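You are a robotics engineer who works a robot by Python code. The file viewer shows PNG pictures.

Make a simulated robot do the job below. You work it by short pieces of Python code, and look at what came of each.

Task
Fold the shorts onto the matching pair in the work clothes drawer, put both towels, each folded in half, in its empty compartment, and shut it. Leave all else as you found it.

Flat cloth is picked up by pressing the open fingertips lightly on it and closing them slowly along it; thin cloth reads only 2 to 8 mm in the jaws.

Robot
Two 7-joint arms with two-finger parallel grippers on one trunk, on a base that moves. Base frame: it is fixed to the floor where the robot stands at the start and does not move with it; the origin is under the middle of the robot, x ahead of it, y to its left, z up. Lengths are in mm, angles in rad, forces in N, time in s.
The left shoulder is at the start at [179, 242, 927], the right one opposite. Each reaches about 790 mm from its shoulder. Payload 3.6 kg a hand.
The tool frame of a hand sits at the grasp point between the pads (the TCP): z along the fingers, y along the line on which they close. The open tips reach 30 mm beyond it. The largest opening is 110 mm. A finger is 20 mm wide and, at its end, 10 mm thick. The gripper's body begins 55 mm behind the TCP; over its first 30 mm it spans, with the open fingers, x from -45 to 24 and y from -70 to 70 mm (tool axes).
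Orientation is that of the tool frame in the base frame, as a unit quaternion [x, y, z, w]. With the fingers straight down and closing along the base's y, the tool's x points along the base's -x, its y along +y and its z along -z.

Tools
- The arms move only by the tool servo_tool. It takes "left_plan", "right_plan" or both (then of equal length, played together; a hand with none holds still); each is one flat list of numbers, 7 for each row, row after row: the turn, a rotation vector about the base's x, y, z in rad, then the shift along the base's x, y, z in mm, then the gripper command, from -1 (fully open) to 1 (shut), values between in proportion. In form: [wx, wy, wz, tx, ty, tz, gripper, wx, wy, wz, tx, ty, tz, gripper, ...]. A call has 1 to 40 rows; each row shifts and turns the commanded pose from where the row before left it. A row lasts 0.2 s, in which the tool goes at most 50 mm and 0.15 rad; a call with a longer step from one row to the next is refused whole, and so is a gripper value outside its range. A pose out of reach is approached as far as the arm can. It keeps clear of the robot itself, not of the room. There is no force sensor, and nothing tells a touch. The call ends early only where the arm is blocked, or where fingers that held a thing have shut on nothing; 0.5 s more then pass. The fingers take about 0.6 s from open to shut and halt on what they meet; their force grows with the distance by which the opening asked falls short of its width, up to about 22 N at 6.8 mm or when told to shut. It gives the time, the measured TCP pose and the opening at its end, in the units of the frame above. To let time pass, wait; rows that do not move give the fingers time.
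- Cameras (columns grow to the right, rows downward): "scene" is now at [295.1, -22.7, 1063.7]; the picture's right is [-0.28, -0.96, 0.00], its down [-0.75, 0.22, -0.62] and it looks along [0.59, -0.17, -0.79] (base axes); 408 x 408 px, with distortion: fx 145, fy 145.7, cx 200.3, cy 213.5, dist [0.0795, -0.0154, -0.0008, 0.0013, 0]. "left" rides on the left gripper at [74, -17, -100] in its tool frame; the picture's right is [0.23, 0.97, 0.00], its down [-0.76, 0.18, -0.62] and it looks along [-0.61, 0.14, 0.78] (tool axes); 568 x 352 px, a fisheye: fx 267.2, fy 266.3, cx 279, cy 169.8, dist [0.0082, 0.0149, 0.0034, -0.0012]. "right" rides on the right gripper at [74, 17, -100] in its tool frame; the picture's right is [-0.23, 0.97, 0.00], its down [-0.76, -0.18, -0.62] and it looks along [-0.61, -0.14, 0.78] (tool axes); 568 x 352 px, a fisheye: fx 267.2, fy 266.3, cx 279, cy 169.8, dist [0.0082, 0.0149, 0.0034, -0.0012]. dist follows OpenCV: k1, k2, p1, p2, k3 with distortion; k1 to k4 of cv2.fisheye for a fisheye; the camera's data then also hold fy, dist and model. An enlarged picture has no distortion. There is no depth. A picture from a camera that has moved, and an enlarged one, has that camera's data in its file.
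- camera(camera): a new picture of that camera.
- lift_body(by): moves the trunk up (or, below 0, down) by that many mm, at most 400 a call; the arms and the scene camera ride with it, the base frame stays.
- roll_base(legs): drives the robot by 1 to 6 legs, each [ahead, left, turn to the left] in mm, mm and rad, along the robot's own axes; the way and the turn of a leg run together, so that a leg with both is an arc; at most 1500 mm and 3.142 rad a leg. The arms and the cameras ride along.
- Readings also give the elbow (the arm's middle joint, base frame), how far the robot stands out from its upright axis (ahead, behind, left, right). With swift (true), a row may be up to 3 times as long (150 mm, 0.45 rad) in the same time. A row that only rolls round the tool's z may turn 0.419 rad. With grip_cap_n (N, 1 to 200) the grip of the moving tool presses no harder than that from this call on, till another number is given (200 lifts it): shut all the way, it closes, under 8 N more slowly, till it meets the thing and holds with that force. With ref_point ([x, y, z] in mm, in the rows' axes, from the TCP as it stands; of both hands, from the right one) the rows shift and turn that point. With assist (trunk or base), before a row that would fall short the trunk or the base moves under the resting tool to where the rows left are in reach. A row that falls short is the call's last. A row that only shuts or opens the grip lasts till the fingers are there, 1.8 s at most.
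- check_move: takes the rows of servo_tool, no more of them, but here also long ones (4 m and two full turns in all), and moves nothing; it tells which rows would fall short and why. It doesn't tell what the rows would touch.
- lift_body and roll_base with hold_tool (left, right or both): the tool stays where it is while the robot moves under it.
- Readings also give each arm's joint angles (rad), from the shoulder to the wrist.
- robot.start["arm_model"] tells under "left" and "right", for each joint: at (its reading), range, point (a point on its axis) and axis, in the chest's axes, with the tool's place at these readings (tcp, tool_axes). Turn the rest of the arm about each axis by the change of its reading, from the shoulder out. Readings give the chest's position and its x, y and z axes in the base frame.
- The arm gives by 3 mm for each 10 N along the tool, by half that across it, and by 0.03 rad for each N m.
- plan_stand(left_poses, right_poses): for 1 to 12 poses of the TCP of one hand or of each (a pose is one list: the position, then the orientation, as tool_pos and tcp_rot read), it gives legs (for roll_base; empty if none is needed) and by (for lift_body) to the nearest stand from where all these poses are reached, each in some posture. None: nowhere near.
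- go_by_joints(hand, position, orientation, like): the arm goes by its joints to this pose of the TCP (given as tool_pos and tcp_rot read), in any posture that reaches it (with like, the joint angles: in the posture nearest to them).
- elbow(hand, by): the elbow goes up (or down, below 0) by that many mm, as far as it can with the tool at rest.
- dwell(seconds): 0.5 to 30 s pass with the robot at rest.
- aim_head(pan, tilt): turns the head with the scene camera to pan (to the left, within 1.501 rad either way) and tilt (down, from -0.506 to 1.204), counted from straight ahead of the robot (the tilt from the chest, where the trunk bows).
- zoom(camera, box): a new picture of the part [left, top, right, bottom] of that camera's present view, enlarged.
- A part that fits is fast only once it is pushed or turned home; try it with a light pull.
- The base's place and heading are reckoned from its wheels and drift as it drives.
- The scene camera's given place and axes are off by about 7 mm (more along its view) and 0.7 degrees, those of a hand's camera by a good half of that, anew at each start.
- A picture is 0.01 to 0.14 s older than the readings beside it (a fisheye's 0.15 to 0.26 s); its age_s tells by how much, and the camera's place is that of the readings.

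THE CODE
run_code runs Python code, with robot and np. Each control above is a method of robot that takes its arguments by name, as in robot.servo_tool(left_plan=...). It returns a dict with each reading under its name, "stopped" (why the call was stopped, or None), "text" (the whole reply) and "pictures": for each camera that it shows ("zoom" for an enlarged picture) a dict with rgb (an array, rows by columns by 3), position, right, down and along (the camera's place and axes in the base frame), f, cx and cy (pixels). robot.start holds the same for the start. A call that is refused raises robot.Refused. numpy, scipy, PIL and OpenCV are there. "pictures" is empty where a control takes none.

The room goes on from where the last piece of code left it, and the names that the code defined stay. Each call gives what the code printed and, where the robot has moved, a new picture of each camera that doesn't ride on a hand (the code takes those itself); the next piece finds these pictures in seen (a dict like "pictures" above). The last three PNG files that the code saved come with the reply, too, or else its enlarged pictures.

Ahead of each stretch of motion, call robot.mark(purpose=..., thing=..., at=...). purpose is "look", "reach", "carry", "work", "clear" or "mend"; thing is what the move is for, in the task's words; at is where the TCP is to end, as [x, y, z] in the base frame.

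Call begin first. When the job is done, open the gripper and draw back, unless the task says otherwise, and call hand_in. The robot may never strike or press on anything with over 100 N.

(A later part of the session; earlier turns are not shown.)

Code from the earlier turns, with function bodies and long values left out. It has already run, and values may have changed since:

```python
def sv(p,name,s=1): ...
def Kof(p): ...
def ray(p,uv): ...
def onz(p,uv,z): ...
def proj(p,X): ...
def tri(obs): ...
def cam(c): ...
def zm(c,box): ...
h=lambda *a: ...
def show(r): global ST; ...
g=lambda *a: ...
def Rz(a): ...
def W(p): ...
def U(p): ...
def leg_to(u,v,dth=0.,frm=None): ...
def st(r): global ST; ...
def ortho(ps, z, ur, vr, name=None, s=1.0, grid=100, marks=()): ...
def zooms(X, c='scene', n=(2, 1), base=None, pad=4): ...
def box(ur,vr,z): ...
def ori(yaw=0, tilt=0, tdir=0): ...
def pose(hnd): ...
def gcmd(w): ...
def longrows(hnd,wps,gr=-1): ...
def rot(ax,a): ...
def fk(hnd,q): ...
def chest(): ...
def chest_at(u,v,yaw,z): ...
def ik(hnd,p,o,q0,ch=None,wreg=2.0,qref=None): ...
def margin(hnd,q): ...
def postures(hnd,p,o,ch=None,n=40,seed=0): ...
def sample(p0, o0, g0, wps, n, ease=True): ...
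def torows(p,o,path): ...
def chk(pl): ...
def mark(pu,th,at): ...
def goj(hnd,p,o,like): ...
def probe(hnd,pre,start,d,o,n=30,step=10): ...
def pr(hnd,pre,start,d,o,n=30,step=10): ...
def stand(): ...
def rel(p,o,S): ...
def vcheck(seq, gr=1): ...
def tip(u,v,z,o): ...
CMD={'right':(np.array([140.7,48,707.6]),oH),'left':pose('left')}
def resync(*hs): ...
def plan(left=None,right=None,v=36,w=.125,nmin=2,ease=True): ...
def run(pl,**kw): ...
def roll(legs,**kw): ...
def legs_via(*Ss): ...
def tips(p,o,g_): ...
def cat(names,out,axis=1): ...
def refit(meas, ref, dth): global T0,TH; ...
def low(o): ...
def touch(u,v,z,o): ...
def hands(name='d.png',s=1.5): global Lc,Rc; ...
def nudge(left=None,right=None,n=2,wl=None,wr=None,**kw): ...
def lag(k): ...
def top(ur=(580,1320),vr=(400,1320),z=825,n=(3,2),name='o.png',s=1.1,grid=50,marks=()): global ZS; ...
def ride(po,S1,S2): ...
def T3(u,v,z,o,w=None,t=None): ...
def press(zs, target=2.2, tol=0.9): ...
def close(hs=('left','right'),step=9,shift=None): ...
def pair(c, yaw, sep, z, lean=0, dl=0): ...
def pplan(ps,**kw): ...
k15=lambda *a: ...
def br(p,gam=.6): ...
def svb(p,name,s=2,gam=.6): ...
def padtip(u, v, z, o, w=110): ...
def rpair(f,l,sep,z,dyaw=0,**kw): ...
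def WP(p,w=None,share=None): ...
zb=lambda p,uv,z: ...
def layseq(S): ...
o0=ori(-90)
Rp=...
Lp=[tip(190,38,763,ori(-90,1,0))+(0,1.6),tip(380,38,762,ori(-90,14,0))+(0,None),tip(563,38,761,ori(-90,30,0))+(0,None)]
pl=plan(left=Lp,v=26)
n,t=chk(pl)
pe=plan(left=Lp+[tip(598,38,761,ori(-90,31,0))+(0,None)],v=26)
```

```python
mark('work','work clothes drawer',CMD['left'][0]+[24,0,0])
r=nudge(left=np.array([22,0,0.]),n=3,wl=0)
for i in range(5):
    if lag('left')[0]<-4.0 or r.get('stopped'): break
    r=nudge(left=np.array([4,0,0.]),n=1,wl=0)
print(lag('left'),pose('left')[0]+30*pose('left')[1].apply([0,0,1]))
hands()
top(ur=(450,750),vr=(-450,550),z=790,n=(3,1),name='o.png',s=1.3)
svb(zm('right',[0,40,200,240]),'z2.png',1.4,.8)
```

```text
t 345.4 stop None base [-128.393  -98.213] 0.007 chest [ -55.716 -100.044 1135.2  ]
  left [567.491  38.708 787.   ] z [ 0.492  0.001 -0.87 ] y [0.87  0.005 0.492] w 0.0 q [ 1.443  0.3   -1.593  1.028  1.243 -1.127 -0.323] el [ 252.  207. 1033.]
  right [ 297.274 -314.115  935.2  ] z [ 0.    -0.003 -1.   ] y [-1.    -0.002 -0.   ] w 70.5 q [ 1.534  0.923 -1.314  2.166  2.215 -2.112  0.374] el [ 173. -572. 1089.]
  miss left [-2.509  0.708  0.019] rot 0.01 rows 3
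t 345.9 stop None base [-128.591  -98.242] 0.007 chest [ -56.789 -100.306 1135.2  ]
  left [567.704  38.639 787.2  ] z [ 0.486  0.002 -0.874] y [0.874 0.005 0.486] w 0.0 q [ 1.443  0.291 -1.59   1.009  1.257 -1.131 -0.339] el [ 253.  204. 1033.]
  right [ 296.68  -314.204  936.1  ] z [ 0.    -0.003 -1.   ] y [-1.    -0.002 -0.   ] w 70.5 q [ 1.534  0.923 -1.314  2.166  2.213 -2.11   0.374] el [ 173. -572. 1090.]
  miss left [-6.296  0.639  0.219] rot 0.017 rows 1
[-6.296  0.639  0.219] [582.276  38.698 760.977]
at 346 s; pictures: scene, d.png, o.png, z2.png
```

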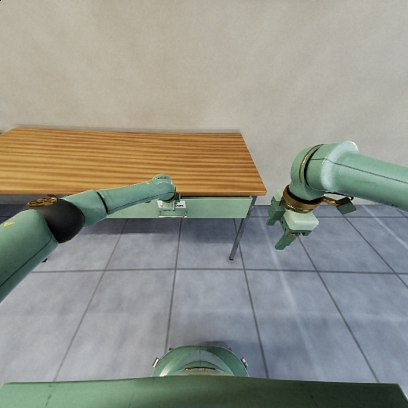

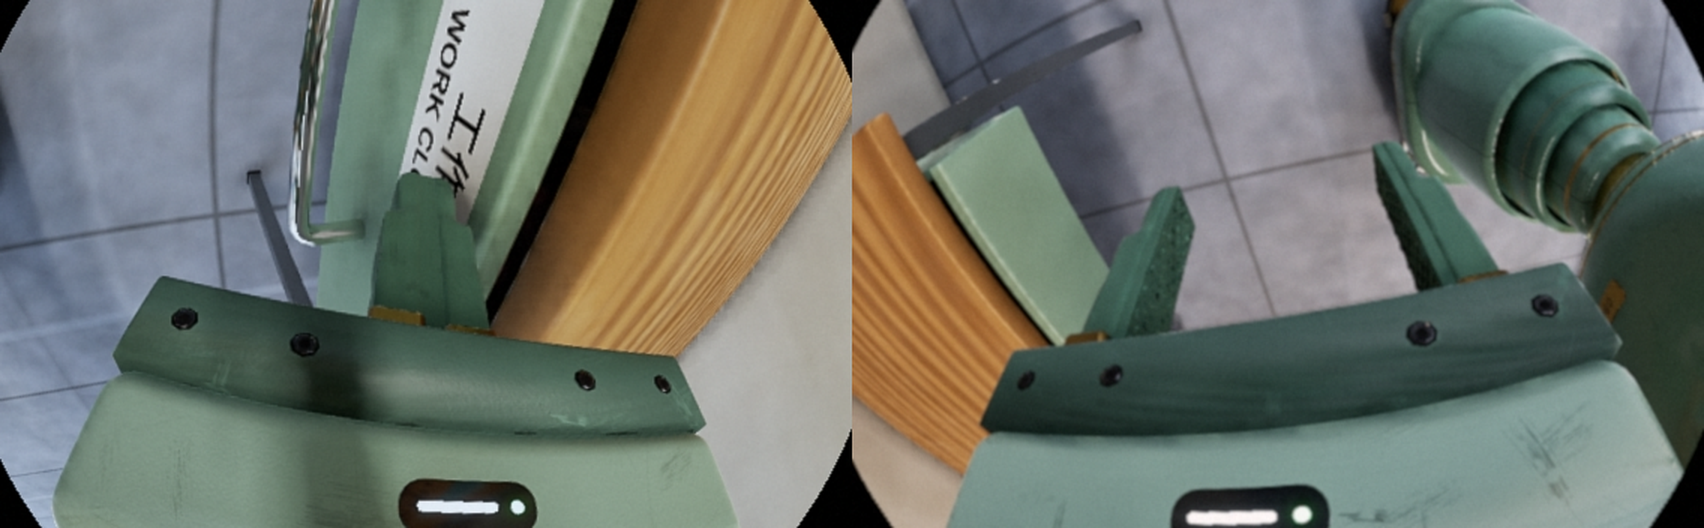

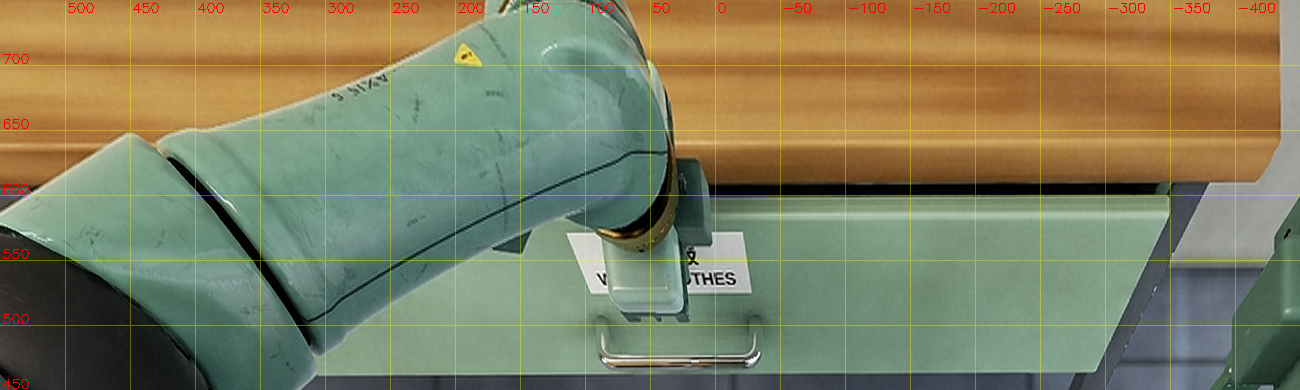

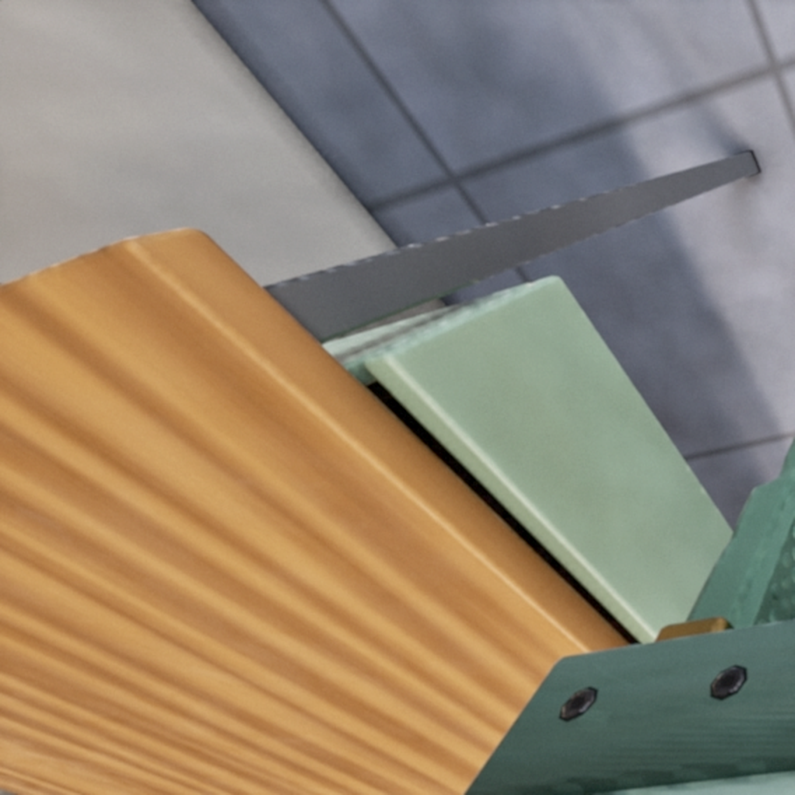

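```python
Lp=[tip(520,42,785,ori(-90,25,0))+(10,None),tip(330,100,895,ori(-90,5,0))+(110,None)]
Rp=[(CMD['right'][0],None,80,None),(CMD['right'][0],None,110,None)]
pl=plan(left=Lp,right=Rp,v=34)
n,t=chk(pl);print(n,t)
if 'every row' in t:
    mark('clear','work clothes drawer',Lp[-1][0])
    r=run(pl)
    svb(cam('scene'),'s.png',2.5,1.0)
    top(ur=(450,750),vr=(-450,550),z=790,n=(3,1),name='o.png',s=1.3)
```

```text
9 every row is in reach
t 348.1 stop None base [-128.28   -98.297] 0.007 chest [ -54.88  -100.222 1135.2  ]
  left [327.183 100.317 925.   ] z [ 0.091 -0.005 -0.996] y [ 0.996 -0.002  0.091] w 109.9 q [ 1.815  0.866 -1.682  2.101  2.014 -1.752  0.206] el [ 186.  362. 1139.]
  right [ 297.813 -314.337  935.4  ] z [-0.     0.003 -1.   ] y [-1.    -0.002  0.   ] w 107.3 q [ 1.532  0.927 -1.312  2.168  2.213 -2.108  0.37 ] el [ 172. -573. 1089.]
  miss left [-0.202  0.317  0.114] rot 0.006 rows 9
  miss right [-0.187  0.663  0.4  ] rot 0.003 rows 9
at 348 s; pictures: scene, s.png, o.png
```

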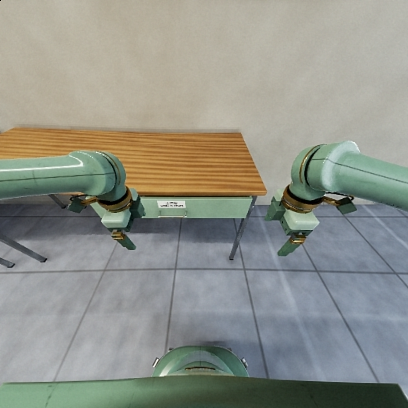

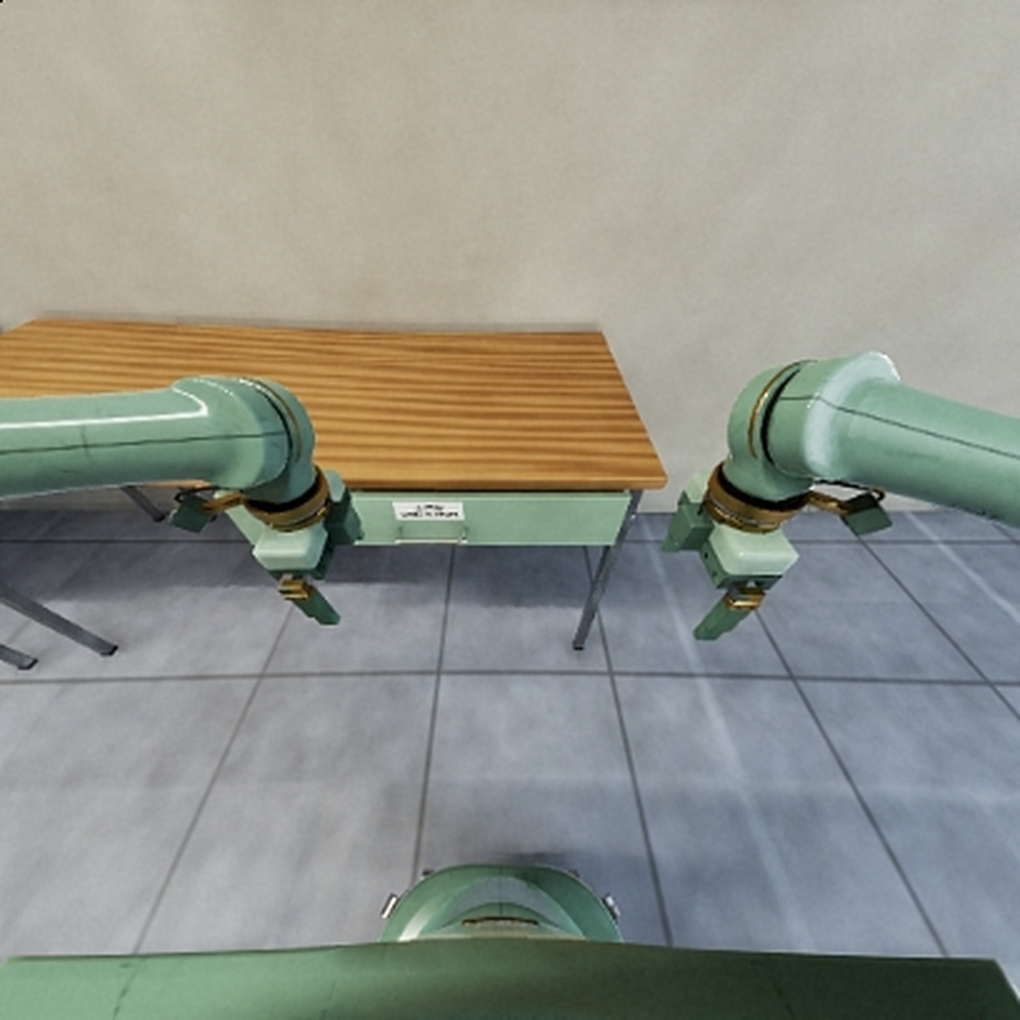

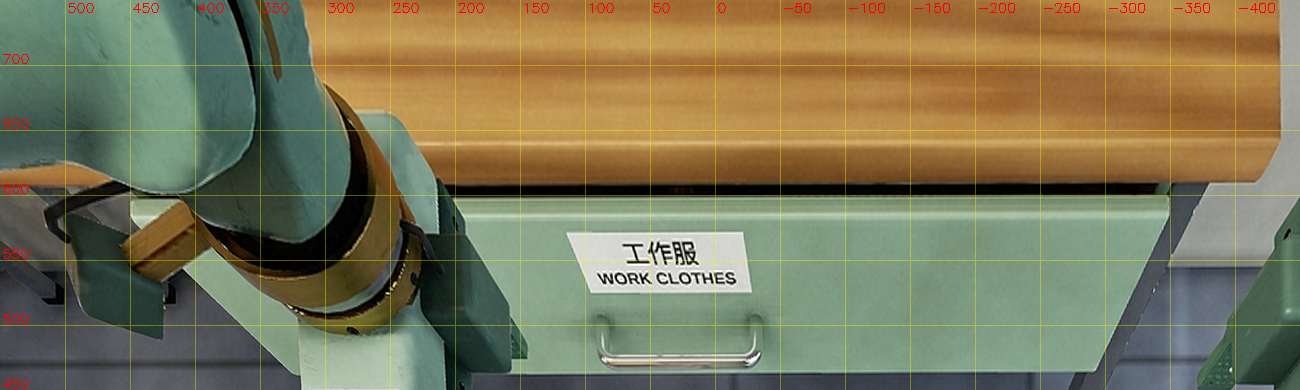

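Request:
hand_in()

```text
Handed in.
```

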